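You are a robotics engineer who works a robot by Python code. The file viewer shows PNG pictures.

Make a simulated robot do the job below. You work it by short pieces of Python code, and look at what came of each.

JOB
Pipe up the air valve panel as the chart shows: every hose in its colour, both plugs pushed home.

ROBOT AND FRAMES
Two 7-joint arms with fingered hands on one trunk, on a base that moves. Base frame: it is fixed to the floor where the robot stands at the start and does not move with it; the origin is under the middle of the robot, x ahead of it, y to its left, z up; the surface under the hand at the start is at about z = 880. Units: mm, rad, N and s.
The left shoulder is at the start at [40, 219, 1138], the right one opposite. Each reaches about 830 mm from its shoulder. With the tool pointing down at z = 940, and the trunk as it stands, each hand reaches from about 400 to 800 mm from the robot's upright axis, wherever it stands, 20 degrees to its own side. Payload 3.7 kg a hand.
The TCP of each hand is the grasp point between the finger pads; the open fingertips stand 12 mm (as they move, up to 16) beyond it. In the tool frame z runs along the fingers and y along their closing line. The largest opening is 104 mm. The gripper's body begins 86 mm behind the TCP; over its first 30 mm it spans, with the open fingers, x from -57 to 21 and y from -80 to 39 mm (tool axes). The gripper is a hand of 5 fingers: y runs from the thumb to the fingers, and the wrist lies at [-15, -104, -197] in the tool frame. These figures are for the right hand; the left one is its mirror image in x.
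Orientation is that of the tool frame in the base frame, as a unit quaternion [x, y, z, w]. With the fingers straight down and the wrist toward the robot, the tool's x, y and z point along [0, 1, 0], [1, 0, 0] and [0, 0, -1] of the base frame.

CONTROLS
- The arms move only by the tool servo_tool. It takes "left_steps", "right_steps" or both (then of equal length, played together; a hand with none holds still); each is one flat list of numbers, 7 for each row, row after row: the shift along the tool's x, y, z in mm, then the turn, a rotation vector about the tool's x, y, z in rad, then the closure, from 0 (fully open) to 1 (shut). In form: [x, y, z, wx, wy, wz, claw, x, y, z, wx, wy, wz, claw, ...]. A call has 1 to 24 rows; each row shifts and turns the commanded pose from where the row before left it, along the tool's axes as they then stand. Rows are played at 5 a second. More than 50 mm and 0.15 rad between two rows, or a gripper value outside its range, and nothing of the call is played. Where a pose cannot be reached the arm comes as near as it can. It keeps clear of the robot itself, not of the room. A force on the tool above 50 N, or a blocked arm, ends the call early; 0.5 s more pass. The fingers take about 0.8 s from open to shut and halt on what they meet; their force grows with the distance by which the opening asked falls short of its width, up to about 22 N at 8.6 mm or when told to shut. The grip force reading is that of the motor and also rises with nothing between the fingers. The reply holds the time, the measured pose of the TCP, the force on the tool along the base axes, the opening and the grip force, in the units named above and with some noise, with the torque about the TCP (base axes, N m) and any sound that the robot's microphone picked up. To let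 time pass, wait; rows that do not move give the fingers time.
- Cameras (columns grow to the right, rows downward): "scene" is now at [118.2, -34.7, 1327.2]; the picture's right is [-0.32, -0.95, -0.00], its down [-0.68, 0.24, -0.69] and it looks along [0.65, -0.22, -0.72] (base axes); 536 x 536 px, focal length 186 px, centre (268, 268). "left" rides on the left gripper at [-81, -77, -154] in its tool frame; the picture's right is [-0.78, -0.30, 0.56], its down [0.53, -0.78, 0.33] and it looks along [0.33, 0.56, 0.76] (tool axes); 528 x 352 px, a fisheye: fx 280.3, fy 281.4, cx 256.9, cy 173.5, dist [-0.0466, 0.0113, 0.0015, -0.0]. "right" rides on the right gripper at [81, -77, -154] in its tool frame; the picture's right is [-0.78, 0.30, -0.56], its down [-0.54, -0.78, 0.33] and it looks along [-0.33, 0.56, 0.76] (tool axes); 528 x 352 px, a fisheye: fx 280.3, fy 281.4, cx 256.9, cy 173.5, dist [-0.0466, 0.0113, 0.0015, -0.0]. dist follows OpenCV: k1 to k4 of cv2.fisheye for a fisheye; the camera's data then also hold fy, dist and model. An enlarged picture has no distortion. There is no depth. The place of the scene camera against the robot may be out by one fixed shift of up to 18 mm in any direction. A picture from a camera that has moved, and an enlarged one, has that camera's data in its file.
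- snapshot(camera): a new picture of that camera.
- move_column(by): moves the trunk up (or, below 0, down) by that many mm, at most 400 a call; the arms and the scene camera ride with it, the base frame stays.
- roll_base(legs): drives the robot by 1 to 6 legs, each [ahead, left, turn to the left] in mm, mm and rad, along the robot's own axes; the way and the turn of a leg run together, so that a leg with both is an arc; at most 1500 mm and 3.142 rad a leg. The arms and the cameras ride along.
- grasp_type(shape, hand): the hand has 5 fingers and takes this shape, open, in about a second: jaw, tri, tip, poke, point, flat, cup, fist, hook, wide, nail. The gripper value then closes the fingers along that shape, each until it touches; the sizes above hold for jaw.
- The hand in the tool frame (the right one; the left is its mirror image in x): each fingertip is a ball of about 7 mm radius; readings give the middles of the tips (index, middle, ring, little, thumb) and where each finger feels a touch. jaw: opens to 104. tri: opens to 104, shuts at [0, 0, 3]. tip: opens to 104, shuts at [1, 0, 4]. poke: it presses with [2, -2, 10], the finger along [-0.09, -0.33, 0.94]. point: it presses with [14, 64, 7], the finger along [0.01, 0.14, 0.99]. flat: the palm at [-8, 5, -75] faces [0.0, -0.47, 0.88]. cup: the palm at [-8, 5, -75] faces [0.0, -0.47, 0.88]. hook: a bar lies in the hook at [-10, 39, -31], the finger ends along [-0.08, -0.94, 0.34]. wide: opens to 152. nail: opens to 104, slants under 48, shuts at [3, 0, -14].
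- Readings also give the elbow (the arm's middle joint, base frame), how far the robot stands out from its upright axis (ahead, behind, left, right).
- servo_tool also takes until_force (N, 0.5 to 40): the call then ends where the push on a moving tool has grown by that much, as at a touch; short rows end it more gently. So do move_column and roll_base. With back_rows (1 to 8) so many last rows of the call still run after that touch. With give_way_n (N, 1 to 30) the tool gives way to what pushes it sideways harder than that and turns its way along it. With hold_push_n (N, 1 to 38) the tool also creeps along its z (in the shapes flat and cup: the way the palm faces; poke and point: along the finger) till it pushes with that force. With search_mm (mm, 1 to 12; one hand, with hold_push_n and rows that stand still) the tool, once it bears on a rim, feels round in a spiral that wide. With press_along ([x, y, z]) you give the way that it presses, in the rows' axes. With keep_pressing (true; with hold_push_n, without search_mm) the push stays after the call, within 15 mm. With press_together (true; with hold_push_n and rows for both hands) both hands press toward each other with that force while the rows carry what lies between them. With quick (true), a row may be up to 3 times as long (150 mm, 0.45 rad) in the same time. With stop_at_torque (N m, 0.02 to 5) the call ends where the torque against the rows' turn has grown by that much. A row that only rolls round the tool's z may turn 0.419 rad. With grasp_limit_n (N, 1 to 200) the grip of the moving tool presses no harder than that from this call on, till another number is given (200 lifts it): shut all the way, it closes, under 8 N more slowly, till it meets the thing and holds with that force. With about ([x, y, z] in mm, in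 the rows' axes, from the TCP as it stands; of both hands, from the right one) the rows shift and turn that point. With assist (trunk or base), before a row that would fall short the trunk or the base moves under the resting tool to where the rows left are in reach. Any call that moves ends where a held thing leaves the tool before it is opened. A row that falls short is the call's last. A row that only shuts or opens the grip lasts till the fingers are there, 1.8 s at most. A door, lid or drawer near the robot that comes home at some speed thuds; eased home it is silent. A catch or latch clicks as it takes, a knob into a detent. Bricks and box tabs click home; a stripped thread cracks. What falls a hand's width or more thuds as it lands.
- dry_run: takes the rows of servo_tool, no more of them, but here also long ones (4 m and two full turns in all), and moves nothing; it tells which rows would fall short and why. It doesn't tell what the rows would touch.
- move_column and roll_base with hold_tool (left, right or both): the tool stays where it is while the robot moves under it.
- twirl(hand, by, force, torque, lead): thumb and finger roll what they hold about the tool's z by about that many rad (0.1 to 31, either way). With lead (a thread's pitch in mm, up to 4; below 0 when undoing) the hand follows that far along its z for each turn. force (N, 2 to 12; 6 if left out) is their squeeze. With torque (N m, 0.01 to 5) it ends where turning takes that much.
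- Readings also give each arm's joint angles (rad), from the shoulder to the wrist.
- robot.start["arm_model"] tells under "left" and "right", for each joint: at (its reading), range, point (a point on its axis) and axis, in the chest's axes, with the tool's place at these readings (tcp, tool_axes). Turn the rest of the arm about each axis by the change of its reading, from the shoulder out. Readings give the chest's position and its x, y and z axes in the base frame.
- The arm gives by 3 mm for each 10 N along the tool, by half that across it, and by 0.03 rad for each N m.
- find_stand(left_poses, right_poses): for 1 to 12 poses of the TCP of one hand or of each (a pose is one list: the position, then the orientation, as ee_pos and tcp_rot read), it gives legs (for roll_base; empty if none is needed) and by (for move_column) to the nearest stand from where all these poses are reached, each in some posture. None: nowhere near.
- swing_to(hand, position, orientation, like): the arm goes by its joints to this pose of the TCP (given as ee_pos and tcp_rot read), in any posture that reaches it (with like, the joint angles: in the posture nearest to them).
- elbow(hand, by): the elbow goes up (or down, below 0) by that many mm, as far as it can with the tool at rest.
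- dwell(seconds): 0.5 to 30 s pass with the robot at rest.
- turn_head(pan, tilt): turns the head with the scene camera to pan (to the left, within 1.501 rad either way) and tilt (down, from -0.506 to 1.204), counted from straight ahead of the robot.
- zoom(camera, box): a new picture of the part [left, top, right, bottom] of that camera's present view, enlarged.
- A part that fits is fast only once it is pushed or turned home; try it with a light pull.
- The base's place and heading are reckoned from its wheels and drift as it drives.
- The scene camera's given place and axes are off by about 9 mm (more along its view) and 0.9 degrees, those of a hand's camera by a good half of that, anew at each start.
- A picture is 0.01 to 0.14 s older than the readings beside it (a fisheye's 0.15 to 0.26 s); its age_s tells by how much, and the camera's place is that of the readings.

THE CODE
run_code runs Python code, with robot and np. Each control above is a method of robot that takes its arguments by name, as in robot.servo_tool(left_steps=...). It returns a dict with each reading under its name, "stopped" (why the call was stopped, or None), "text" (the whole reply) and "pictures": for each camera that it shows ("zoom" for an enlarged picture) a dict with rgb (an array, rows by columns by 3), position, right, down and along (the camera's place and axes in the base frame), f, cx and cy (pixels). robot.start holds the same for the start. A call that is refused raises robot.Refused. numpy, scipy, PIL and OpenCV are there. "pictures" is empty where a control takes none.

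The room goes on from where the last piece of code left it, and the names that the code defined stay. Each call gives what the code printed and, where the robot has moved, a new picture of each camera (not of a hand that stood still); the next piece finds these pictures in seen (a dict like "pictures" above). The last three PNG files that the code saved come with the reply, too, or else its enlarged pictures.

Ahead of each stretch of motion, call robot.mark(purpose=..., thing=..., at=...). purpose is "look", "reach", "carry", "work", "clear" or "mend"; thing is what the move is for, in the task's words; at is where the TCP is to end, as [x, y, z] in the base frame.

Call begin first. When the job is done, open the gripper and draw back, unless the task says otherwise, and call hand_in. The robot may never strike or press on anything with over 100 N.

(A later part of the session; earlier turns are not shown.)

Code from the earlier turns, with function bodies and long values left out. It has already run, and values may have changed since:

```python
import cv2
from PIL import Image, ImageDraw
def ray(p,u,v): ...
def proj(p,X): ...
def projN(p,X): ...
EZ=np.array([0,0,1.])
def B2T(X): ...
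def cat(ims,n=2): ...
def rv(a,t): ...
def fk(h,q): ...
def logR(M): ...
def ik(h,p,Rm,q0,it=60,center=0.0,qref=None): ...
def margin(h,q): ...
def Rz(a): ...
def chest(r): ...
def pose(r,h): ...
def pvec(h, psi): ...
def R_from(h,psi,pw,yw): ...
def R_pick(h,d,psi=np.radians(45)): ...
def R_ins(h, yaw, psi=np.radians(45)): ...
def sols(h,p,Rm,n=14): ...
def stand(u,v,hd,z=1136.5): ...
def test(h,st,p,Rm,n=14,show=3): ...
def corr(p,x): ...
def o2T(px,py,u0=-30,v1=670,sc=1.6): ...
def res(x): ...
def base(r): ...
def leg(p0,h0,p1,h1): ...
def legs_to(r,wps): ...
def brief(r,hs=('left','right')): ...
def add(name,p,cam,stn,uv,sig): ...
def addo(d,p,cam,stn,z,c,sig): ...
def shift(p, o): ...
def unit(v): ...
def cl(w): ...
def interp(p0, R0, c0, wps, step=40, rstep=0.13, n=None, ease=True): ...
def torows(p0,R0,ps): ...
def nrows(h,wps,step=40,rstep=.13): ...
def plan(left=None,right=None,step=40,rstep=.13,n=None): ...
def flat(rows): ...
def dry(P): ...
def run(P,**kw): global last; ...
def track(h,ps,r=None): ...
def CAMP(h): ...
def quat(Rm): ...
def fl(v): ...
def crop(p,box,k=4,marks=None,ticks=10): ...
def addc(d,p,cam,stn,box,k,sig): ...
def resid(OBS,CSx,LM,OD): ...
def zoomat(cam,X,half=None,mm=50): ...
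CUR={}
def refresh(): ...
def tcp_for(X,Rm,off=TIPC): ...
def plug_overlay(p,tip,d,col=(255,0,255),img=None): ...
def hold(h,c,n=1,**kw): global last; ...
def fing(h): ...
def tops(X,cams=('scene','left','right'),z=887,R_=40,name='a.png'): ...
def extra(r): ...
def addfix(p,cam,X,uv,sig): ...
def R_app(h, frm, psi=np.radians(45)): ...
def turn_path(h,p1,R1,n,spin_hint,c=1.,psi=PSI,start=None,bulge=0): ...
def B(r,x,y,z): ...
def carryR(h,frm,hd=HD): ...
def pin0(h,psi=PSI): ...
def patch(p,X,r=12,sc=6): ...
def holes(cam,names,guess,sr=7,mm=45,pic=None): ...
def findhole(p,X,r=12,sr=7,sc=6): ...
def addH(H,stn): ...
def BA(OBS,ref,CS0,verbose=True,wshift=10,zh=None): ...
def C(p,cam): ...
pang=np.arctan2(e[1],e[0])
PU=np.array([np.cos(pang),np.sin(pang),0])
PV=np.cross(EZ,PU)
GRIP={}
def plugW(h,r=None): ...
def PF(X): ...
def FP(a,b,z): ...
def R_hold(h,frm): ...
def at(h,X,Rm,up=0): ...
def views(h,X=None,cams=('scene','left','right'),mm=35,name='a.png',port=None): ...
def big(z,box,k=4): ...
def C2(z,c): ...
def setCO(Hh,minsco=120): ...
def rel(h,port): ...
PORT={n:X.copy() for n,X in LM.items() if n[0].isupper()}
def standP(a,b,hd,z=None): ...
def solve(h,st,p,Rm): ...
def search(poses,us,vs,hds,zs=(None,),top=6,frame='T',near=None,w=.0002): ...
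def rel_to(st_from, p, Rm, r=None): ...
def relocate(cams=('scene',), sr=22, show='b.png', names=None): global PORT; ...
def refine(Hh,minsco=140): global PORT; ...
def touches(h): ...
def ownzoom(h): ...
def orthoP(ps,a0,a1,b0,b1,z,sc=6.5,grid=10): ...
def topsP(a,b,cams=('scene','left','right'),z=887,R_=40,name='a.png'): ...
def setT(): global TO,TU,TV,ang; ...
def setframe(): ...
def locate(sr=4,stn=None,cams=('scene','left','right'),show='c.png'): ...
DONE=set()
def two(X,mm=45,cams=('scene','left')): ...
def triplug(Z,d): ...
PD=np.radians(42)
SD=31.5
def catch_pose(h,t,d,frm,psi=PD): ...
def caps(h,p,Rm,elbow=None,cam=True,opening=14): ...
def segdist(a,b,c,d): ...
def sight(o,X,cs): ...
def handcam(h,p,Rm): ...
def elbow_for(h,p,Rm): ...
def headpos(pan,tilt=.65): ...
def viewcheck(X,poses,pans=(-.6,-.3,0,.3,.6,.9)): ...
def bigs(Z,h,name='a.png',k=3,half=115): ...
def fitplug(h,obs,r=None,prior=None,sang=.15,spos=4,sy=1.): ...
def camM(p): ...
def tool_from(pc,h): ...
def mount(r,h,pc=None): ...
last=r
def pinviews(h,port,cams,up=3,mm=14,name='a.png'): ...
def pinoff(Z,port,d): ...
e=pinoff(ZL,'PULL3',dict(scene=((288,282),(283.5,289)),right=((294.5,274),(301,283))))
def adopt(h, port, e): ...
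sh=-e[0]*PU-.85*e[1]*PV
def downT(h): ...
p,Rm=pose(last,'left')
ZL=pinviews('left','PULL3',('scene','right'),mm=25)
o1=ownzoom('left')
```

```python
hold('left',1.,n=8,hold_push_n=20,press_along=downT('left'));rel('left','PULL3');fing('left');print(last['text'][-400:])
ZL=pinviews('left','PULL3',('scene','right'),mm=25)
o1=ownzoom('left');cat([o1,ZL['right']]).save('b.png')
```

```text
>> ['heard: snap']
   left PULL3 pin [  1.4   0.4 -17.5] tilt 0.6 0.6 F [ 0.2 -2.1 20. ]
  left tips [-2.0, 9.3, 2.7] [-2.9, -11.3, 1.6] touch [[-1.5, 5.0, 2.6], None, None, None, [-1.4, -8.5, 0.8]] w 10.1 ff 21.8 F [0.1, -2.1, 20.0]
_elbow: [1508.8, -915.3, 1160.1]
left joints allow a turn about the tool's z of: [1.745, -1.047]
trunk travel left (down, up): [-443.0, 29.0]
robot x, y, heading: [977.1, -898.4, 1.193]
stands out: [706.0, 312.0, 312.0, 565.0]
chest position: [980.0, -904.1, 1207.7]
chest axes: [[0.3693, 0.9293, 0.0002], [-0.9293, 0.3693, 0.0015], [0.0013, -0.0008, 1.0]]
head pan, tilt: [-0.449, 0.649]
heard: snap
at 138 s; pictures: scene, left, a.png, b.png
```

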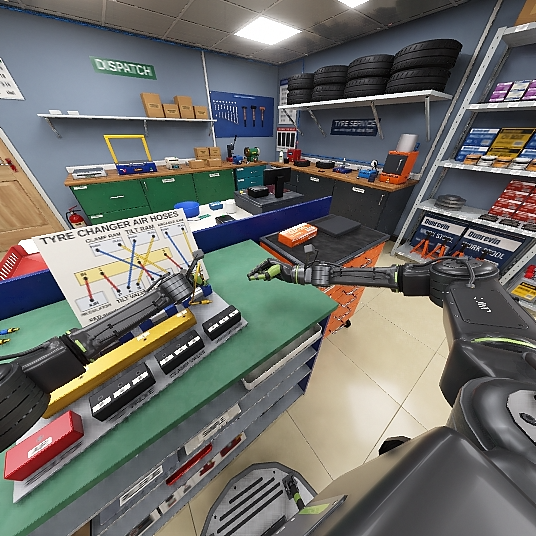

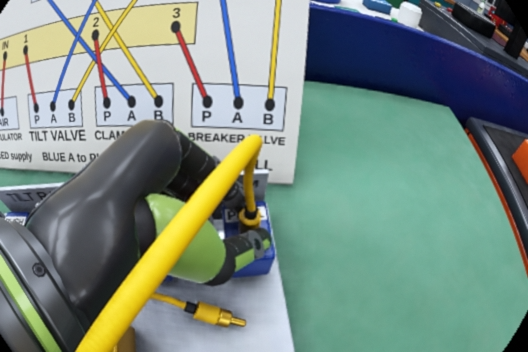

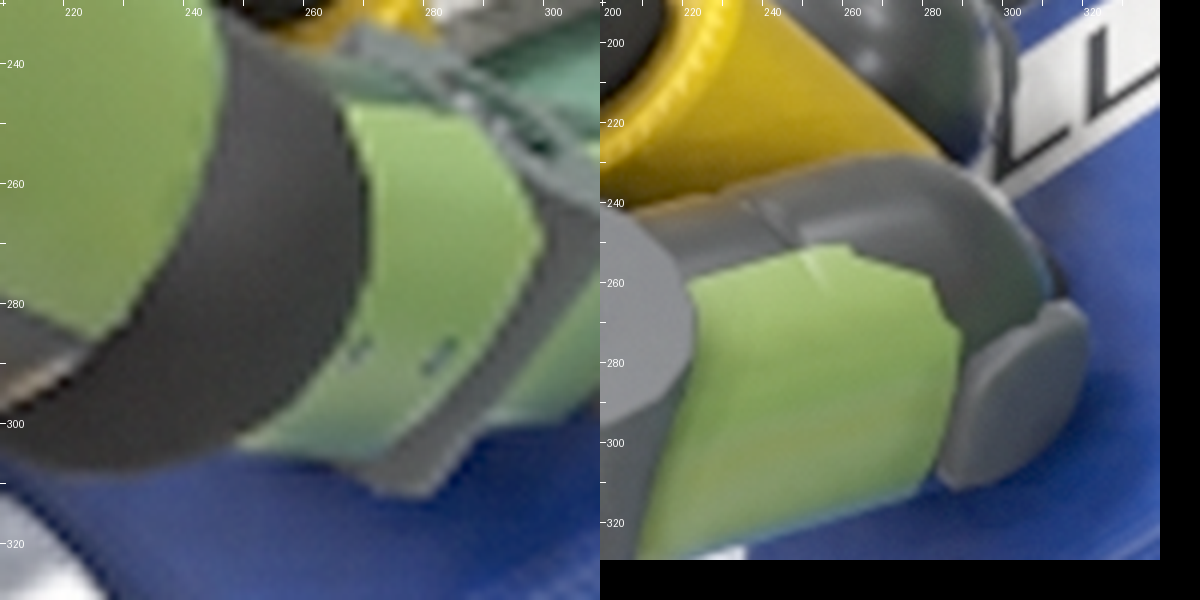

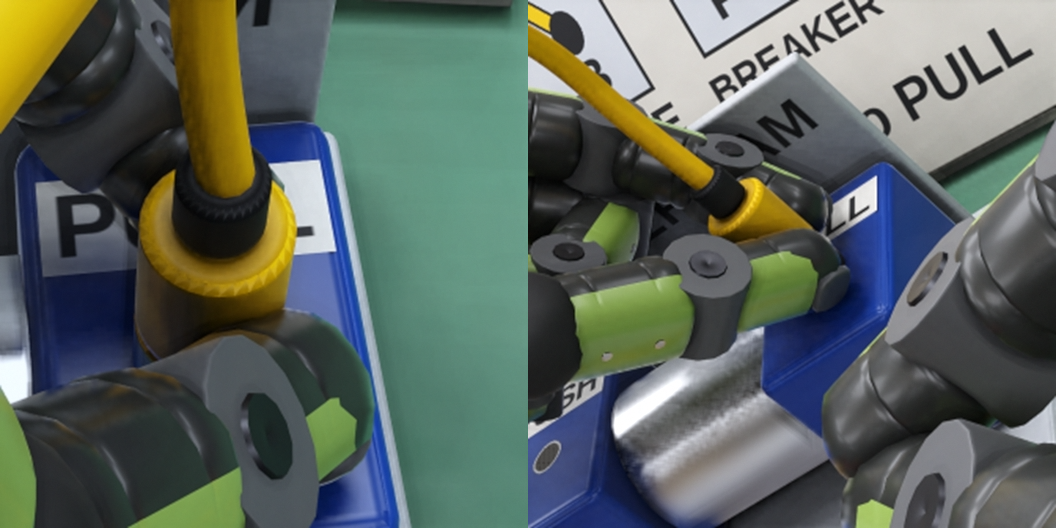

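```python
def upT(h): return fl(pose(last,h)[1].T@EZ)
p,Rm=pose(last,'left')
hold('left',1.,n=5,hold_push_n=4,press_along=upT('left'));rel('left','PULL3');fing('left')
refresh()
cat([zoomat('scene',FP(390,120,1000),mm=170),zoomat('right',FP(390,120,1000),mm=170)]).save('a.png')
```

```text
left PULL3 pin [  1.2   0.4 -13.6] tilt -0.5 -0.2 F [ 1.7 -2.2 -8.9]
  left tips [-0.9, 8.9, 4.0] [0.6, -12.7, 1.8] touch [[-0.9, 5.2, 3.0], None, None, None, [-0.2, -7.4, 2.0]] w 8.3 ff 22.2 F [1.6, -2.3, -8.9]
at 139 s; pictures: scene, left, a.png
```

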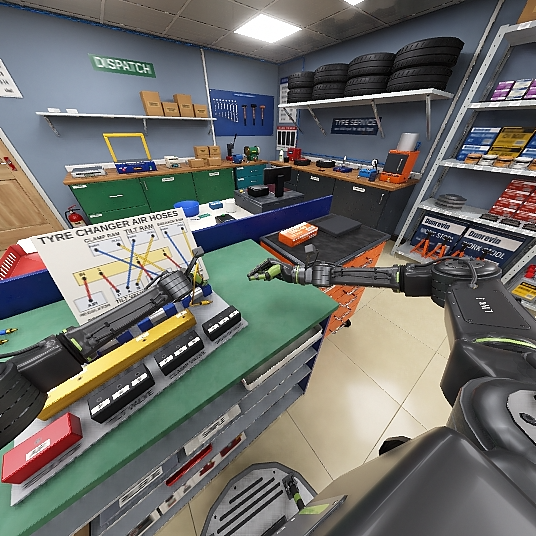

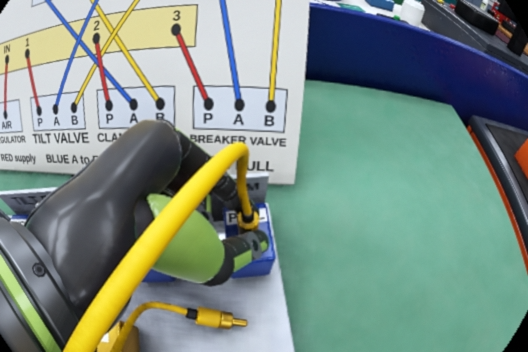

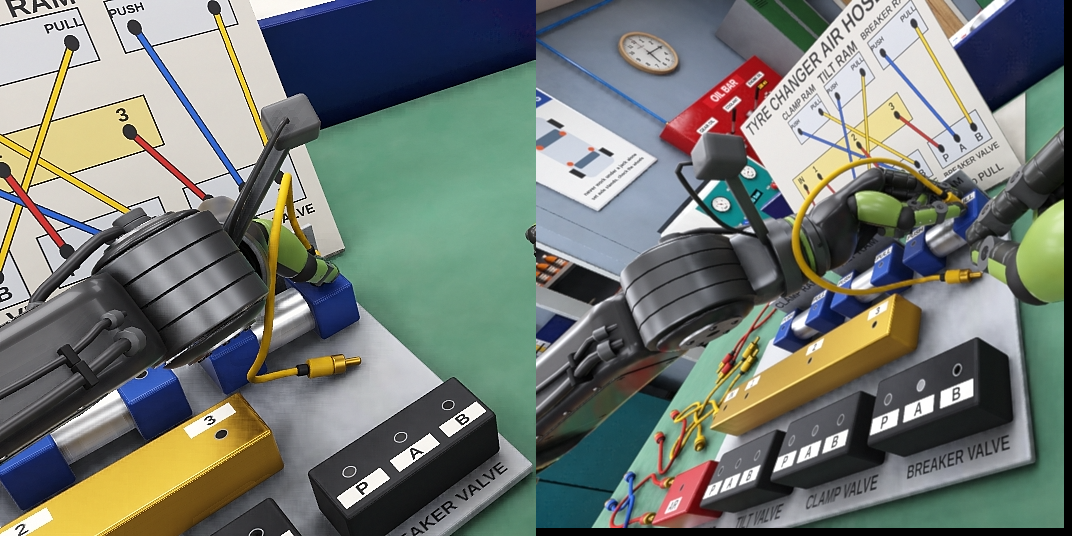

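```python
DONE.add('PULL3')
p,Rm=pose(last,'left');zt=Rm[:,2]
robot.mark(purpose='clear',thing='yellow plug in BREAKER RAM PULL',at=fl(p-150*zt-60*PU))
run(plan(left=[(p-4*EZ,Rm,cl(24))],n=[1]))
hold('left',cl(24));fing('left')
p,Rm=pose(last,'left')
run(plan(left=[(p-25*zt+5*EZ,Rm,cl(24)),(p-100*zt+20*EZ,Rm,cl(30)),(p-150*zt+30*EZ-50*PU,Rm,cl(30))],step=25));fing('left');brief(last)
refresh()
Zs={c:zoomat(c,FP(390,120,970),mm=150) for c in('scene','right','left')}
cat(list(Zs.values()),3).save('a.png')
```

```text
left err [-0.8  0.2  5.8] rot 0.009
  left tips [0.2, 18.1, 4.1] [0.3, -20.3, 3.3] touch [[-1.0, 32.9, -11.9], None, None, None, None] w 24.2 ff 0.1 F [-0.4, -6.8, 0.5]
   left err [-3.4  3.2 -2.1] rot 0.005
  left tips [0.3, 22.0, 3.6] [-0.4, -23.8, 3.8] touch None w 26.7 ff 0.2 F [-0.3, 0.0, -0.3]
t 144.2 stopped None base T [ 725.7 -312.5] hd 80.0 chest z 1207.6
  left T [ 765.4  300.1 1091.2] F [-0.3, 0.0, -0.3] w 26.7 ff 0.2 q [ 1.44  0.63 -1.32  1.77  0.74 -1.19  1.93]
  right T [1022.5  195.2 1013.7] F [-0.8, -0.2, -0.4] w 0.0 ff 22.1 q [ 1.28  1.13 -1.72  1.6   0.51  0.38  2.27]
at 144 s; pictures: scene, left, a.png
```

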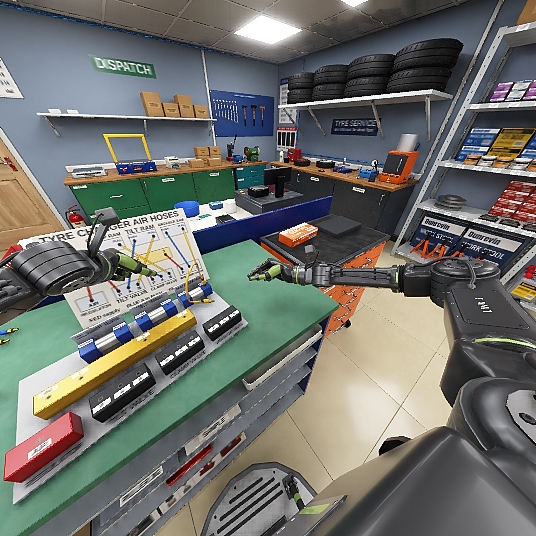

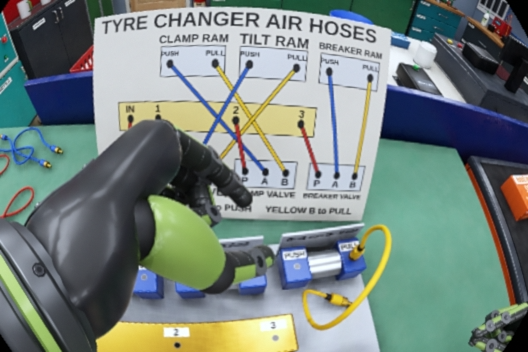

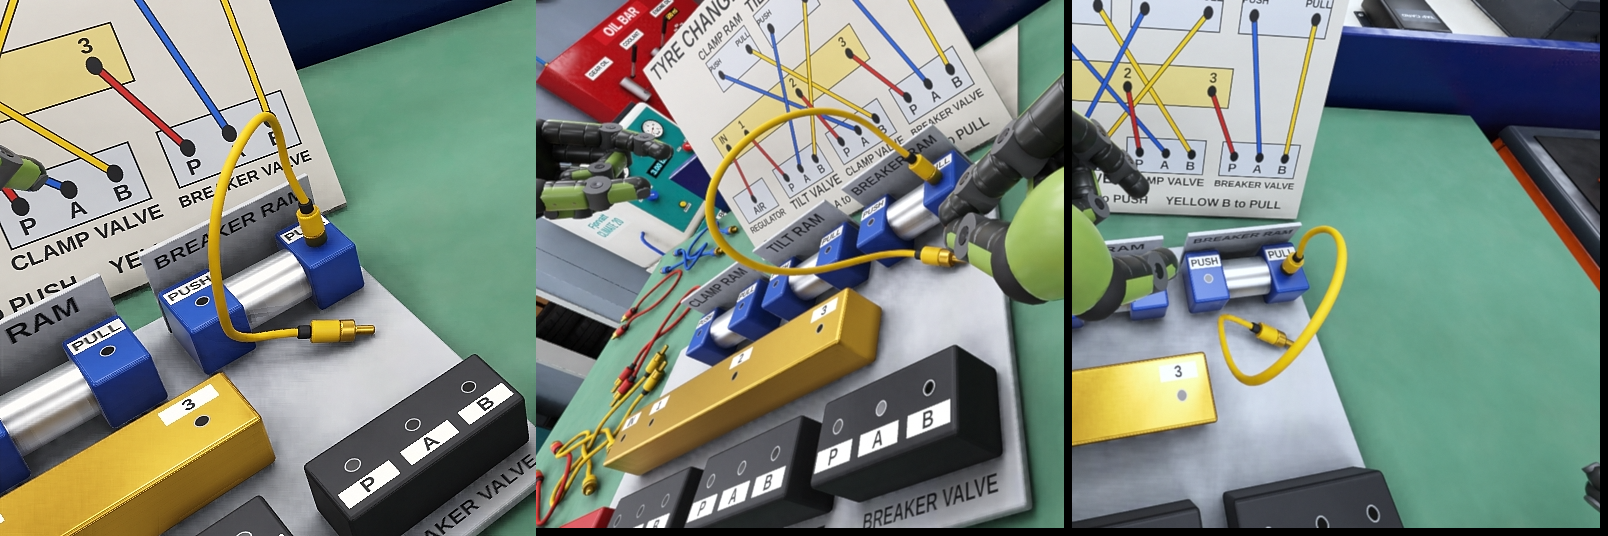

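```python
from scipy import ndimage
def cmask(rgb,col):
    hsv=cv2.cvtColor(np.ascontiguousarray(rgb),cv2.COLOR_RGB2HSV).astype(int);H_,S_,V_=hsv[...,0],hsv[...,1],hsv[...,2]
    if col=='y': return (H_>=17)&(H_<=32)&(S_>150)&(V_>90)
    if col=='r': return ((H_<=7)|(H_>=172))&(S_>140)&(V_>60)
    return (H_>=102)&(H_<=118)&(S_>150)&(V_>60)
def carve(pics,col,box,step=3,tol=2.5):
    a,b,z=[np.arange(box[2*i],box[2*i+1],step) for i in range(3)];A,Bv,Zv=np.meshgrid(a,b,z,indexing='ij')
    X=PORT['AIR']*[1,1,0]+A[...,None]*PU+Bv[...,None]*PV+Zv[...,None]*EZ;X=X.reshape(-1,3);idx=np.arange(len(X))
    for p in pics:
        dt=ndimage.distance_transform_edt(~cmask(p['rgb'],col));uv=projN(p,X[idx]);h,w=dt.shape
        ok=(uv[:,0]>=0)&(uv[:,0]<w-1)&(uv[:,1]>=0)&(uv[:,1]<h-1);dist=np.linalg.norm(X[idx]-p['position'],axis=1)
        dv=np.full(len(idx),1e9);dv[ok]=dt[np.round(uv[ok,1]).astype(int),np.round(uv[ok,0]).astype(int)]*dist[ok]/p['f']
        idx=idx[dv<tol]
    return np.c_[A.ravel()[idx],Bv.ravel()[idx],Zv.ravel()[idx]]
def trace(pics,poly,ref=0,col='y',zr=(880,1400)):
    # points picked along the hose in one picture; depth from the colour masks of the others, kept smooth
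    p0=pics[ref];ts=np.arange(100,1000,2.);cost=[];Xs=[]
    poly=np.array(poly,float);L_=np.r_[0,np.cumsum(np.linalg.norm(np.diff(poly,axis=0),axis=1))];ss=np.arange(0,L_[-1],8)
    pp=np.c_[np.interp(ss,L_,poly[:,0]),np.interp(ss,L_,poly[:,1])]
    dts=[ndimage.distance_transform_edt(~cmask(p['rgb'],col)) for p in pics]
    for u,v in pp:
        o,d=ray(p0,u,v);X=o+ts[:,None]*d;c=np.zeros(len(ts))
        for k,p in enumerate(pics):
            if k==ref: continue
            uv=projN(p,X);h,w=dts[k].shape;ok=(uv[:,0]>=0)&(uv[:,0]<w-1)&(uv[:,1]>=0)&(uv[:,1]<h-1);dv=np.full(len(ts),8.)
            dv[ok]=np.minimum(8,dts[k][np.round(uv[ok,1]).astype(int),np.round(uv[ok,0]).astype(int)]*np.linalg.norm(X[ok]-p['position'],axis=1)/p['f']);c+=dv
        c[(X[:,2]<zr[0])|(X[:,2]>zr[1])]+=50;cost.append(c);Xs.append(X)
    D=.02*(ts[:,None]-ts[None,:])**2*.5;acc=cost[0];bk=[]
    for c in cost[1:]: M=acc[None,:]+D;bk.append(M.argmin(1));acc=M.min(1)+c
    j=acc.argmin();js=[j]
    for b in bk[::-1]: j=b[j];js.append(j)
    return np.array([X[j] for X,j in zip(Xs,js[::-1])])
pics=[C(Zs[c],c) for c in('scene','right','left')]
Xh=trace(pics,[(307,205),(293,175),(281,140),(270,118),(255,122),(232,148),(219,190),(215,240),(216,285),(222,320),(238,338),(265,337),(298,331)])
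Lh=np.r_[0,np.cumsum(np.linalg.norm(np.diff(Xh,axis=0),axis=1))]
for X,l in list(zip(Xh,Lh))[::4]: print(PF(X),round(l))
tR,dR=triplug(Zs,dict(scene=((373,328),(298,331)),left=((1290-1072,345),(1250-1072,326))))
```

```text
[436.6 165.9 963.5] 0
[434.9 170.7 985.1] 22
[ 433.   169.6 1010.2] 48
[ 421.6  148.9 1047.1] 93
[ 394.6  116.1 1066.7] 140
[ 378.3  100.7 1066.3] 163
[ 366.3   89.2 1060. ] 181
[ 358.5   82.2 1048.2] 197
[ 352.8   80.5 1031.4] 214
[ 348.5   80.8 1011.9] 235
[350.9 101.2 971.6] 280
[368.  132.3 920.4] 343
[385.8 131.5 910.2] 366
tip [434.3 106.2 897.2] dir [ 0.86 -0.41 -0.3 ] len 44.5 [1.7, 1.7] [0.6, 0.6]
at 144 s; pictures: none, as the robot has not moved
```

```python
Xs_=ndimage.uniform_filter1d(Xh,3,axis=0,mode='nearest');Ls=np.r_[0,np.cumsum(np.linalg.norm(np.diff(Xs_,axis=0),axis=1))]
def along(Xs_,Ls,l): return np.array([np.interp(l,Ls,Xs_[:,i]) for i in range(3)])
for l in range(200,330,15): print(l,PF(along(Xs_,Ls,l)))
l0=250;Hp=along(Xs_,Ls,l0);Hd=unit(along(Xs_,Ls,l0+15)-along(Xs_,Ls,l0-15));print(PF(Hp),Hd@PU,Hd@PV,Hd[2],Ls[-1])
yaw=pang+np.radians(-75)+np.pi;RH=R_from('left',np.radians(50),Hd,[np.cos(yaw),np.sin(yaw),0]);pH=Hp-RH@np.array([0,0,-4.])
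bk=unit(np.cross(RH[:,1],Hd));bk*=-np.sign(bk@RH[:,2])
P=plan(left=[(pH+35*bk+5*EZ,RH,cl(34))],right=[(FP(570,-20,1010),R_app('right',50,PD),cl(36))],step=30);r=dry(P)
print(min(min(a[2],b[2])-r_ for a,b,r_ in caps('left',pH,RH)))
if 'every row is in reach' in r['text']:
    robot.mark(purpose='mend',thing='yellow hose above its loose plug',at=fl(pH))
    run(P);refresh()
    Zs={c:zoomat(c,Hp,mm=70) for c in('scene','right','left')}
    ims=[]
    for c,z in Zs.items():
        im=Image.fromarray(z['rgb']).copy();d_=ImageDraw.Draw(im)
        for l in range(200,310,10):
            u,v=proj(C(z,c),along(Xs_,Ls,l));rr=4 if l==l0 else 1.5;d_.ellipse([u-rr,v-rr,u+rr,v+rr],fill='magenta')
        ims.append(im)
    cat(ims,3).save('a.png')
```

```text
200 [ 356.    81.6 1041.3]
215 [ 351.5   79.9 1027.1]
230 [ 348.8   81.  1012.5]
245 [348.8  86.3 998.5]
260 [349.7  93.3 985.3]
275 [351.5 100.8 972.4]
290 [354.1 108.3 959.7]
305 [357.4 115.8 947.1]
320 [361.5 123.2 934.8]
[349.   88.4 994. ] 0.054330008888587994 0.4435275021080538 -0.8946125446292134 367.88178712420387
DRY 6 rows: every row is in reach
left fingertips at the last pose, as now bent (base frame): [[1161.0, -355.0, 999.0], [1122.0, -398.0, 1003.0], [1108.0, -401.0, 992.0], [1097.0, -403.0, 986.0], [1172.0, -396.0, 980.0]]
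right fingertips at the last pose, as now bent (base frame): [[1406.0, -489.0, 1010.0], [1439.0, -526.0, 1050.0], [1450.0, -539.0, 1044.0], [1458.0, -548.0, 1039.0], [1405.0, -497.0, 1008.0]]
974.8514178636877
   left err [1.5 2.  1.7] rot 0.006
   right err [0.  0.4 1.4] rot 0.004
at 146 s; pictures: scene, right, left, a.png
```

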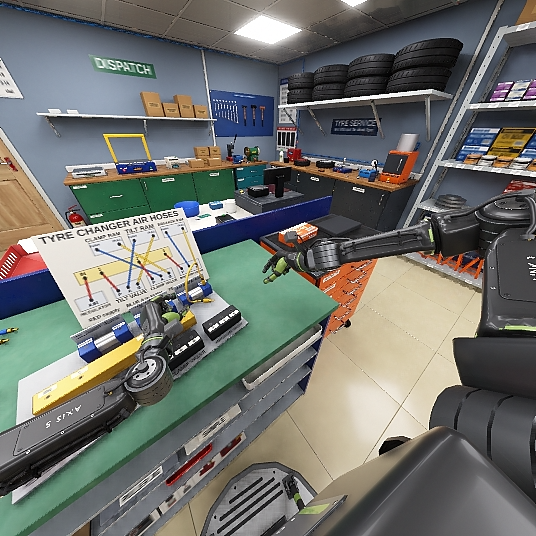

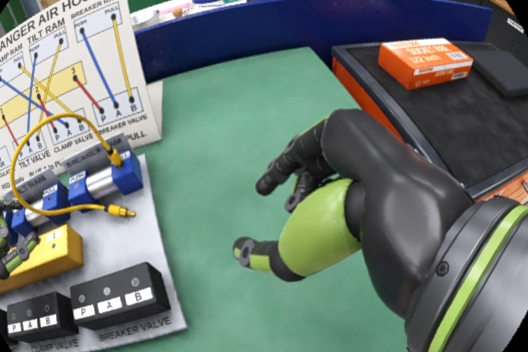

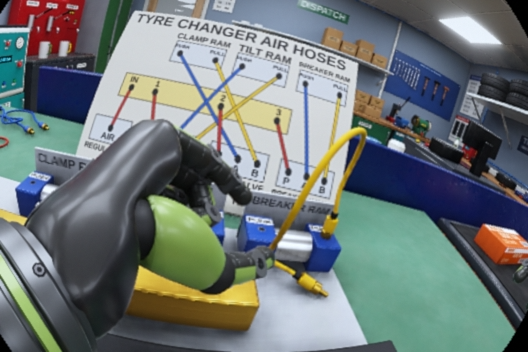

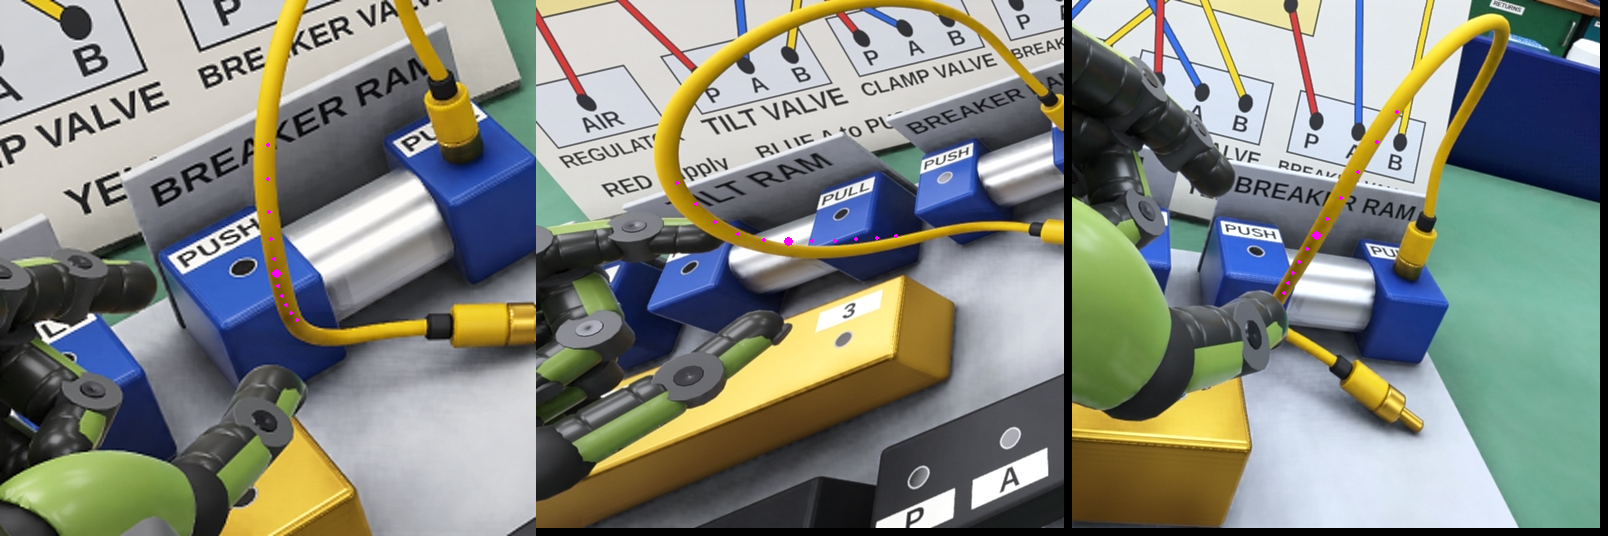

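```python
pH=pH-3*PV-1*EZ
run(plan(left=[(pH+10*bk,RH,cl(30)),(pH,RH,cl(24))],n=[2,1]))
hold('left',1.,n=2);fing('left');o1=ownzoom('left')
R2=R_app('left',-70,np.radians(50))
P=plan(left=[(pH+55*EZ+20*PU-15*PV,RH,1.),(FP(440,30,1115),R2,1.),(FP(495,15,1125),R2,1.)],step=22);r=dry(P)
if 'every row is in reach' in r['text'] and last['left_touch']:
    robot.mark(purpose='mend',thing='yellow hose, loose plug',at=fl(P['left'][-1][0]))
    run(P);fing('left');brief(last)
refresh();cat([o1]+[zoomat(c,FP(490,30,1030),mm=150) for c in('scene','right')],3).save('a.png')
```

```text
left err [-0.1 -0.3  0.3] rot 0.007
  left tips [-3.8, 4.8, 4.5] [-0.8, -5.2, 3.3] touch None w 0.1 ff 21.7 F [0.2, -0.5, 0.1]
DRY 11 rows: every row is in reach
left fingertips at the last pose, as now bent (base frame): [[1338.0, -449.0, 1123.0], [1293.0, -471.0, 1150.0], [1278.0, -479.0, 1143.0], [1267.0, -482.0, 1138.0], [1338.0, -458.0, 1121.0]]
Traceback (most recent call last):
  File "code89", line 7, in <module>
    if 'every row is in reach' in r['text'] and last['left_touch']:
                                                ~~~~^^^^^^^^^^^^^^
KeyError: 'left_touch'
at 149 s; pictures: scene, left, 572_zoom.png
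```

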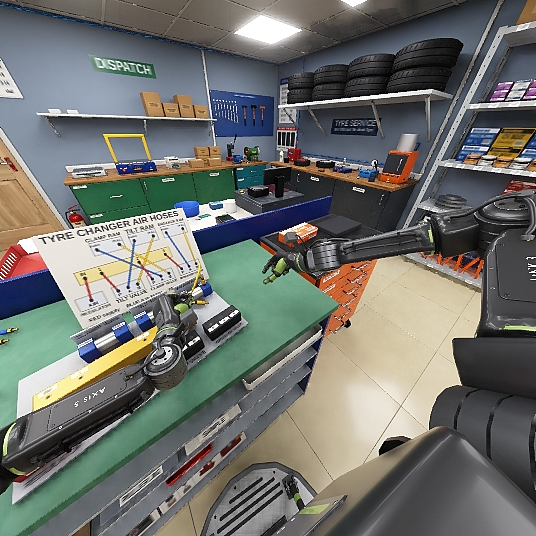

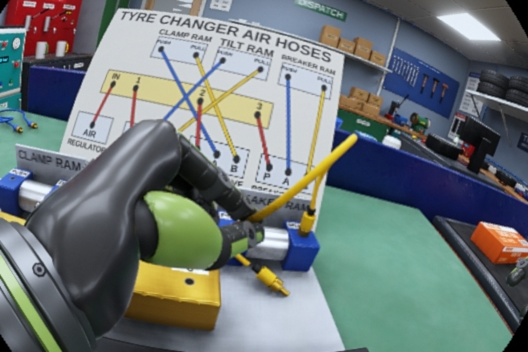

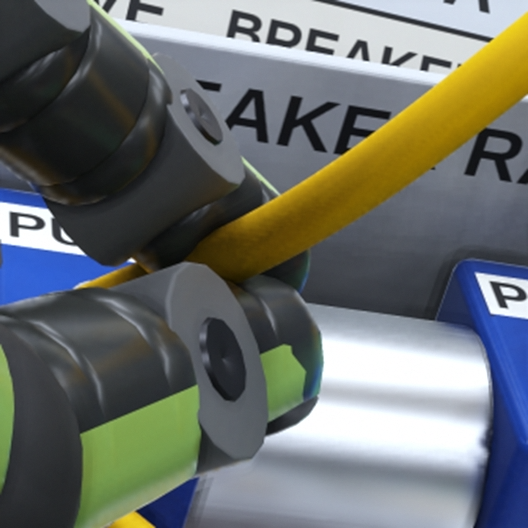

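```python
P=plan(left=[(pH+55*EZ+20*PU-15*PV,RH,1.),(FP(440,30,1110),R2,1.),(FP(490,20,1120),R2,1.)],step=18)
robot.mark(purpose='mend',thing='yellow hose, loose plug',at=fl(P['left'][-1][0]))
run(P);fing('left');brief(last)
refresh();cat([ownzoom('left')]+[zoomat(c,FP(470,50,1030),mm=150) for c in('scene','right')],3).save('a.png')
```

```text
left err [ 1.1  0.8 -1.4] rot 0.007
  left tips [-1.9, 2.1, 3.6] [1.6, -3.5, 3.5] touch None w 0.1 ff 21.9 F [0.5, -0.1, -2.0]
t 152.3 stopped None base T [ 725.7 -312.4] hd 80.0 chest z 1205.9
  left T [ 981.2  201.  1118.6] F [0.5, -0.1, -2.0] w 0.1 ff 21.9 q [ 1.35 -0.06 -1.24  1.59  0.31 -1.65  2.33]
  right T [1065.7  171.2 1009.7] F [0.3, 0.2, -0.7] w 33.3 ff 0.0 q [ 2.2   1.09 -2.56  1.97  0.64 -0.34  2.21]
Traceback (most recent call last):
  File "code90", line 5, in <module>
    refresh();cat([ownzoom('left')]+[zoomat(c,FP(470,50,1030),mm=150) for c in('scene','right')],3).save('a.png')
                                     ~~~~~~^^^^^^^^^^^^^^^^^^^^^^^^^^
  File "code17", line 9, in zoomat
    z=robot.zoom(camera=cam,box=[l,t,int(l+2*half),int(t+2*half)])['pictures']['zoom']
      ~~~~~~~~~~^^^^^^^^^^^^^^^^^^^^^^^^^^^^^^^^^^^^^^^^^^^^^^^^^^
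Refused: -8 is not a number from 0 to 352
at 153 s; pictures: scene, left, 579_zoom.png, 580_zoom.png
```

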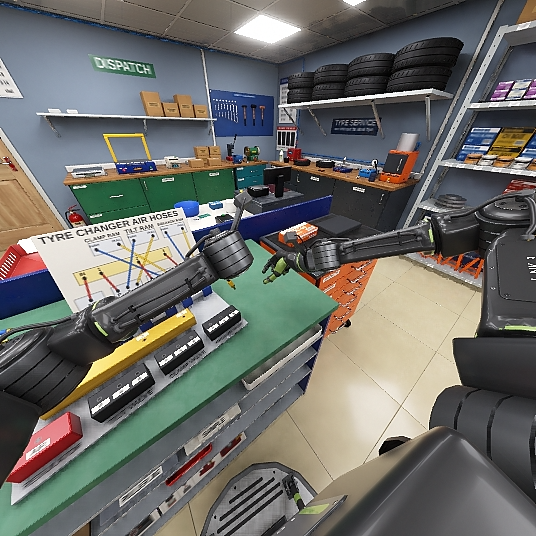

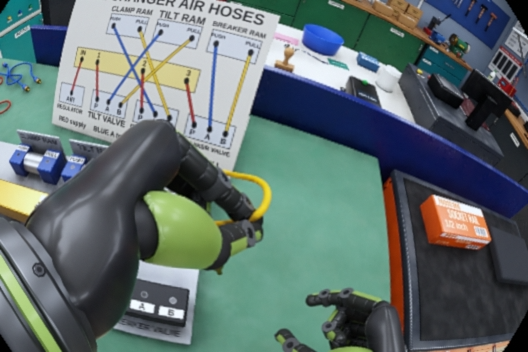

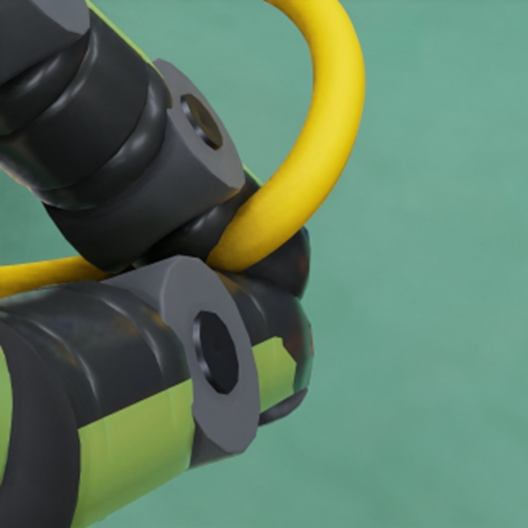

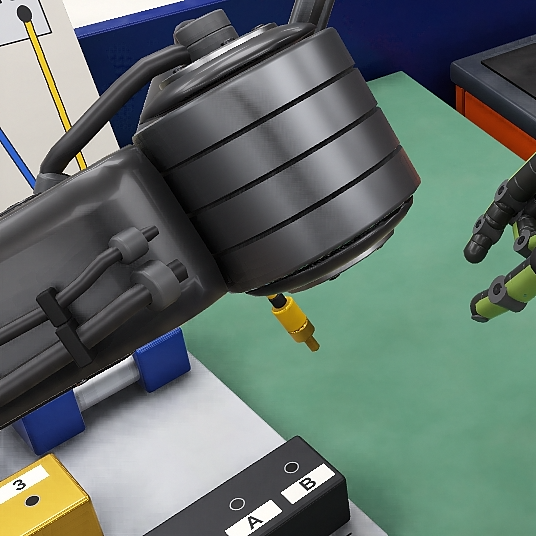

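```python
def zoomat(cam,X,half=None,mm=50):
    p=C(CUR[cam],cam)
    u,v=proj(p,X);h,w=p['rgb'].shape[:2]
    if half is None:
        dd=np.array(X)-p['position'];half=max(22 if cam=='scene' else 25,p['f']*mm/np.linalg.norm(dd)/(1 if cam!='scene' else max(.4,unit(dd)@p['along'])**1.5))
    half=min(half,h/2-1)
    l=int(np.clip(u-half,0,w-2*half));t=int(np.clip(v-half,0,h-2*half))
    return robot.zoom(camera=cam,box=[l,t,int(l+2*half),int(t+2*half)])['pictures']['zoom']
refresh();Image.fromarray(CUR['right']['rgb']).save('b.png')
o,d=ray(C(CUR['scene'],'scene'),231,284);Xg=o+d*((FP(0,15,0)-o)@PV)/(d@PV);print(PF(Xg))
Zb=two(Xg,mm=60,cams=('scene','right'));cat(list(Zb.values())).save('a.png')
```

```text
[ 459.3   15.  1020.5]
at 153 s; pictures: b.png, a.png
```

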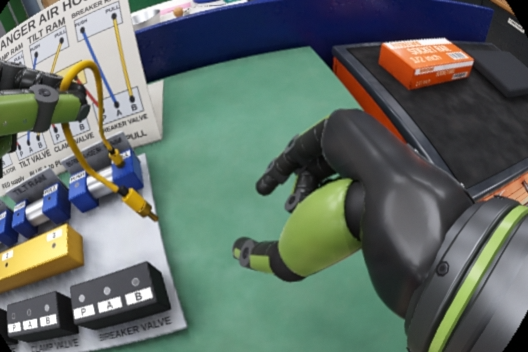

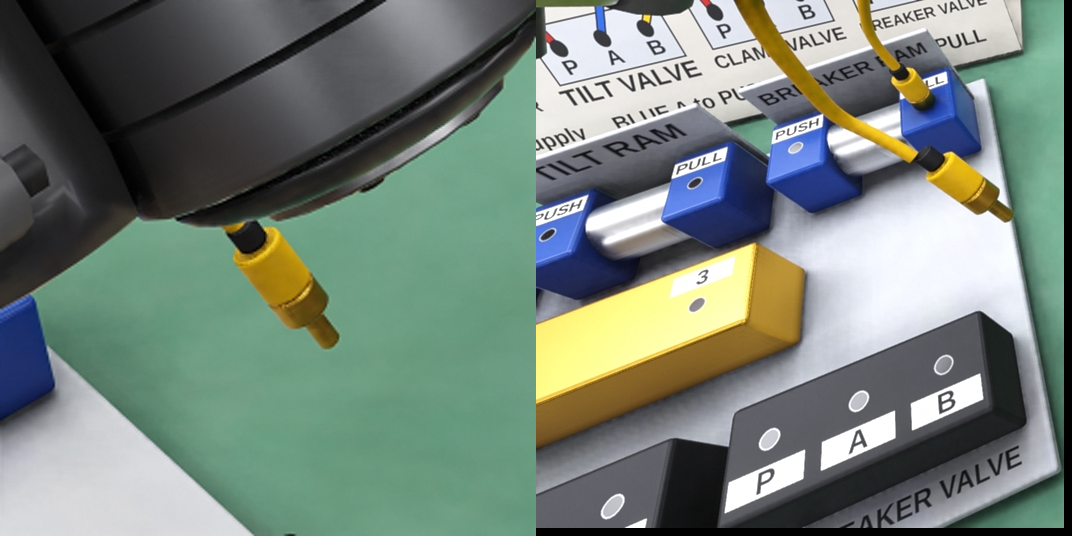

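```python
tR,dR=triplug(Zb,dict(scene=((329,342),(241,228)),right=((1007-536,216),(922-536,153))))
lc=caps('left',*pose(last,'left'),last['left_elbow'])
for frm in (30,50,70,90,110):
    pc_,Rc=catch_pose('right',tR,dR,frm);el,m,e=elbow_for('right',pc_,Rc);rc=caps('right',pc_,Rc,el,opening=30)
    print(frm,'gap %.0f'%min(segdist(a,b,c,d)-r1-r2 for a,b,r1 in lc for c,d,r2 in rc),'low %.0f'%min(min(a[2],b[2])-r_ for a,b,r_ in rc),'m %.2f e %.0f'%(m,e),'tilt %.0f'%np.degrees(np.arccos(-Rc[2,2])))
```

```text
tip [485.1  37.9 966.8] dir [ 0.31 -0.26 -0.91] len 46.8 [0.1, 0.1] [0.3, 0.3]
30 gap -45 low 981 m 0.48 e 0 tilt 20
50 gap -30 low 983 m 0.32 e 0 tilt 18
70 gap -33 low 980 m 0.03 e 238 tilt 21
90 gap -1 low 978 m 0.03 e 93 tilt 27
110 gap 15 low 977 m 0.11 e 0 tilt 35
at 153 s; pictures: none, as the robot has not moved
```

```python
for ps in (58,66,74):
  for frm in (30,50,70,90):
    pc_,Rc=catch_pose('right',tR,dR,frm,np.radians(ps));el,m,e=elbow_for('right',pc_,Rc);rc=caps('right',pc_,Rc,el,opening=30)
    print(ps,frm,'gap %.0f'%min(segdist(a,b,c,d)-r1-r2 for a,b,r1 in lc for c,d,r2 in rc),'low %.0f'%min(min(a[2],b[2])-r_ for a,b,r_ in rc),'m %.2f e %.0f'%(m,e),'tilt %.0f'%np.degrees(np.arccos(-Rc[2,2])))
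```

```text
58 30 gap -40 low 981 m 0.54 e 0 tilt 36
58 50 gap -26 low 983 m 0.51 e 0 tilt 34
58 70 gap -5 low 981 m 0.03 e 136 tilt 36
58 90 gap 23 low 979 m 0.03 e 12 tilt 41
66 30 gap -23 low 982 m 0.47 e 0 tilt 44
66 50 gap -29 low 984 m 0.58 e 0 tilt 42
66 70 gap 3 low 982 m 0.03 e 66 tilt 44
66 90 gap 35 low 980 m 0.04 e 0 tilt 48
74 30 gap -6 low 982 m 0.37 e 0 tilt 52
74 50 gap -5 low 984 m 0.62 e 0 tilt 50
74 70 gap 18 low 982 m 0.03 e 3 tilt 52
74 90 gap 47 low 976 m 0.06 e 0 tilt 56
at 153 s; pictures: none, as the robot has not moved
```

```python
def gap(A,Bc):
    g=[(segdist(a,b,c,d)-r1-r2,i,j) for i,(a,b,r1) in enumerate(A) for j,(c,d,r2) in enumerate(Bc)];return min(g)
def elbow_for(h,p,Rm,q0=None):
    c,Cm=chest(last);m,q=solve(h,(c,Cm),p,Rm)
    if q is None: return np.array(last[h+'_elbow']),-1,99
    return c+Cm@fk(h,q)[2][3],margin(h,q),0
for ps in (45,52,60):
  for frm in (70,85,100,115):
    pc_,Rc=catch_pose('right',tR,dR,frm,np.radians(ps));el,m,e=elbow_for('right',pc_,Rc);rc=caps('right',pc_,Rc,el,opening=30)
    print(ps,frm,'gap %.0f (%d,%d)'%gap(lc,rc),'m %.2f'%m,'tilt %.0f'%np.degrees(np.arccos(-Rc[2,2])),PF(el))
print(PF(np.array(last['right_elbow'])))
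```

```text
45 70 gap -24 (13,15) m 0.70 tilt 23 [ 634.3 -320.2 1095.1]
45 85 gap -2 (0,13) m 0.72 tilt 27 [ 631.9 -307.  1111.2]
45 100 gap 13 (3,2) m 0.63 tilt 33 [ 616.9 -280.8 1127.2]
45 115 gap 25 (3,2) m 0.45 tilt 39 [ 580.3 -240.1 1145.8]
52 70 gap -4 (2,15) m 0.79 tilt 30 [ 639.2 -335.8 1084.9]
52 85 gap 10 (0,13) m 0.77 tilt 34 [ 635.1 -317.7 1100.9]
52 100 gap 23 (0,2) m 0.65 tilt 39 [ 617.4 -285.5 1117.4]
52 115 gap 35 (3,2) m 0.42 tilt 45 [ 575.2 -237.2 1141.5]
60 70 gap -4 (2,15) m 0.85 tilt 38 [ 643.2 -353.1 1073.9]
60 85 gap 20 (2,15) m 0.84 tilt 41 [ 637.4 -329.5 1089.2]
60 100 gap 35 (0,2) m 0.66 tilt 46 [ 616.9 -290.7 1105.4]
60 115 gap 47 (3,2) m 0.39 tilt 52 [ 567.8 -232.8 1137.2]
[ 690.5 -443.5 1286.2]
at 153 s; pictures: none, as the robot has not moved
```

```python
PD2=np.radians(52);pc_,Rc=catch_pose('right',tR,dR,100,PD2)
back=unit(np.cross(Rc[:,1],dR));back*=-np.sign(back@Rc[:,2])
robot.mark(purpose='reach',thing='yellow hose, hanging plug',at=fl(pc_))
last=robot.elbow(hand='right',by=-190);print(extra(last));brief(last,['right'])
P=plan(right=[(pc_+60*back-10*EZ,Rc,cl(36)),(pc_+26*back,Rc,cl(34))],step=30);r=dry(P)
print(min(gap(lc,caps('right',p,Rm,opening=34))[0] for p,Rm,c in P['right']))
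if 'every row is in reach' in r['text']:
    run(P);brief(last)
    Zb=two(tR-22*dR,mm=40,cams=('scene','right'))
    cat([plug_overlay(C(z,c),tR,dR) for c,z in Zb.items()],3).save('a.png')
```

```text
[]
t 155.9 stopped None base T [ 725.7 -312.4] hd 80.0 chest z 1207.6
  right T [1065.7  171.2 1009.3] F [-0.5, -0.7, -0.4] w 33.3 ff 0.0 q [ 0.64  1.1  -0.62  1.96  0.95 -0.88  1.34]
DRY 9 rows: every row is in reach
right fingertips at the last pose, as now bent (base frame): [[1338.0, -395.0, 993.0], [1375.0, -411.0, 1037.0], [1393.0, -414.0, 1035.0], [1406.0, -415.0, 1035.0], [1340.0, -443.0, 1009.0]]
38.383263648263636
   right err [-0.7  1.6  2.9] rot 0.003
t 158.2 stopped None base T [ 725.7 -312.5] hd 80.0 chest z 1206.7
  left T [ 980.   200.4 1118.5] F [-0.5, -0.2, -0.8] w 0.1 ff 21.9 q [ 1.34 -0.06 -1.24  1.59  0.3  -1.65  2.33]
  right T [ 984.1  232.6 1004.8] F [-0.2, 0.5, -0.1] w 32.3 ff 0.0 q [ 1.19  0.53 -0.83  1.05  1.52 -1.46  0.25]
at 159 s; pictures: scene, right, a.png
```

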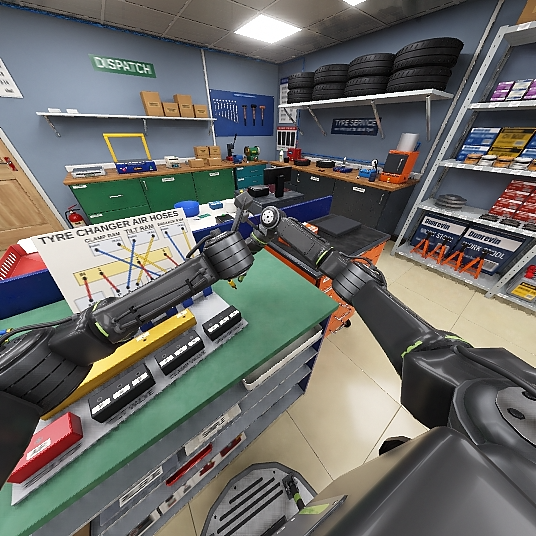

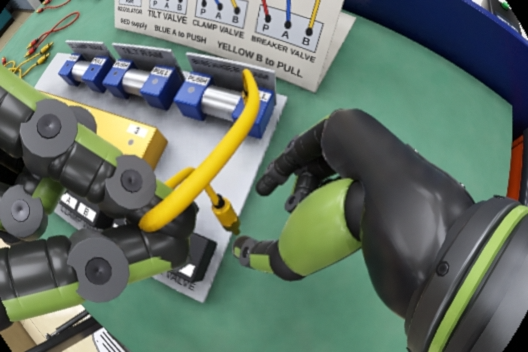

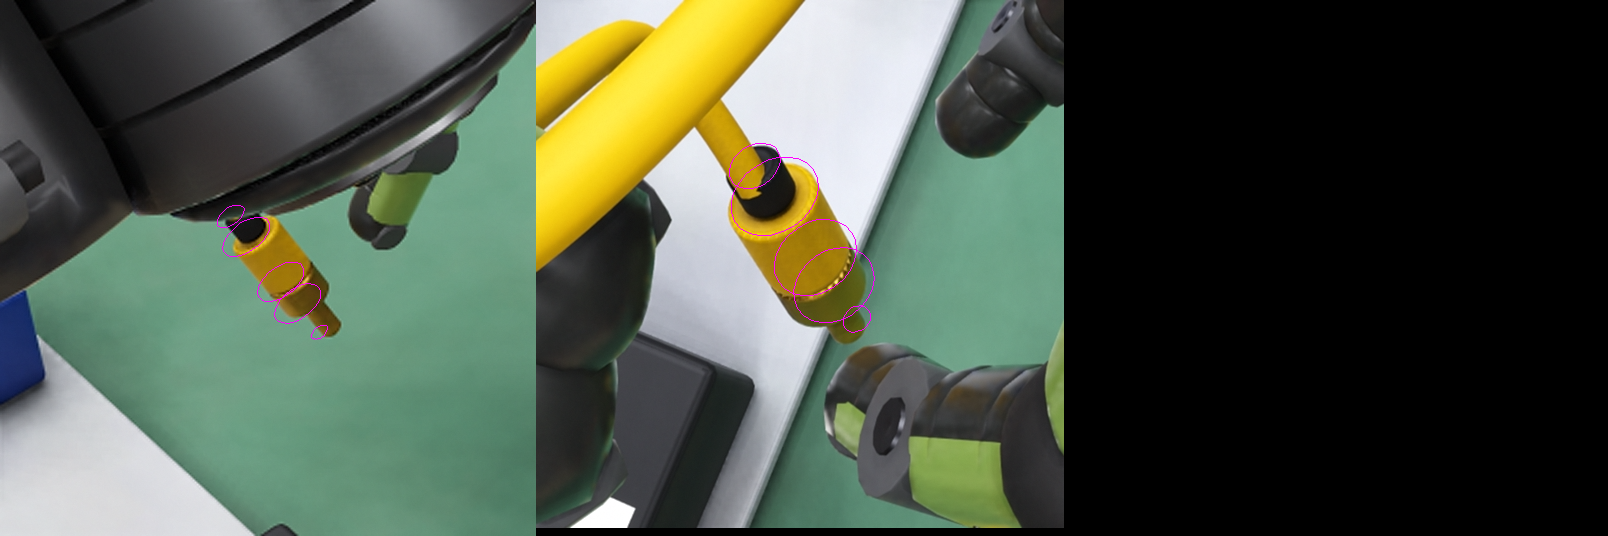

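```python
tR,dR=triplug(Zb,dict(scene=((332,330),(242,220)),right=((312,331),(216,172))))
DEEP=np.array([0,-1.5,-1.5])
pc_,Rc=catch_pose('right',tR,dR,100,PD2);back=unit(np.cross(Rc[:,1],dR));back*=-np.sign(back@Rc[:,2])
print(gap(caps('left',*pose(last,'left')),caps('right',pc_,Rc,opening=30)))
P=plan(right=[(pc_+8*back,Rc,cl(30)),(pc_,Rc,cl(26))],n=[2,2]);r=dry(P)
if 'every row is in reach' in r['text']:
    run(P);hold('right',1.,n=3,grasp_limit_n=200);fing('right')
    GRIP['right']=(DEEP+SD*pvec('right',PD2),pvec('right',PD2))
    o1=ownzoom('right');refresh();t,d=plugW('right');z=zoomat('scene',t-20*d,mm=35)
    cat([o1,plug_overlay(C(o1,'right'),t,d),plug_overlay(C(z,'scene'),t,d)],3).save('a.png')
```

```text
tip [486.1  34.4 968.7] dir [ 0.32 -0.31 -0.9 ] len 44.7 [1.1, 1.1] [1.2, 1.2]
(np.float64(22.603108393650594), 3, 2)
DRY 4 rows: every row is in reach
right fingertips at the last pose, as now bent (base frame): [[1314.0, -402.0, 983.0], [1351.0, -415.0, 1027.0], [1368.0, -419.0, 1026.0], [1381.0, -420.0, 1026.0], [1315.0, -448.0, 1001.0]]
   right err [ 1.3  0.5 -1.7] rot 0.008
  right tips [1.6, 1.7, 3.0] [-0.1, -7.7, 2.9] touch [[1.9, 6.1, -12.0], None, None, None, None] w 2.6 ff 13.5 F [0.2, 0.5, 0.0]
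at 163 s; pictures: scene, right, a.png
```

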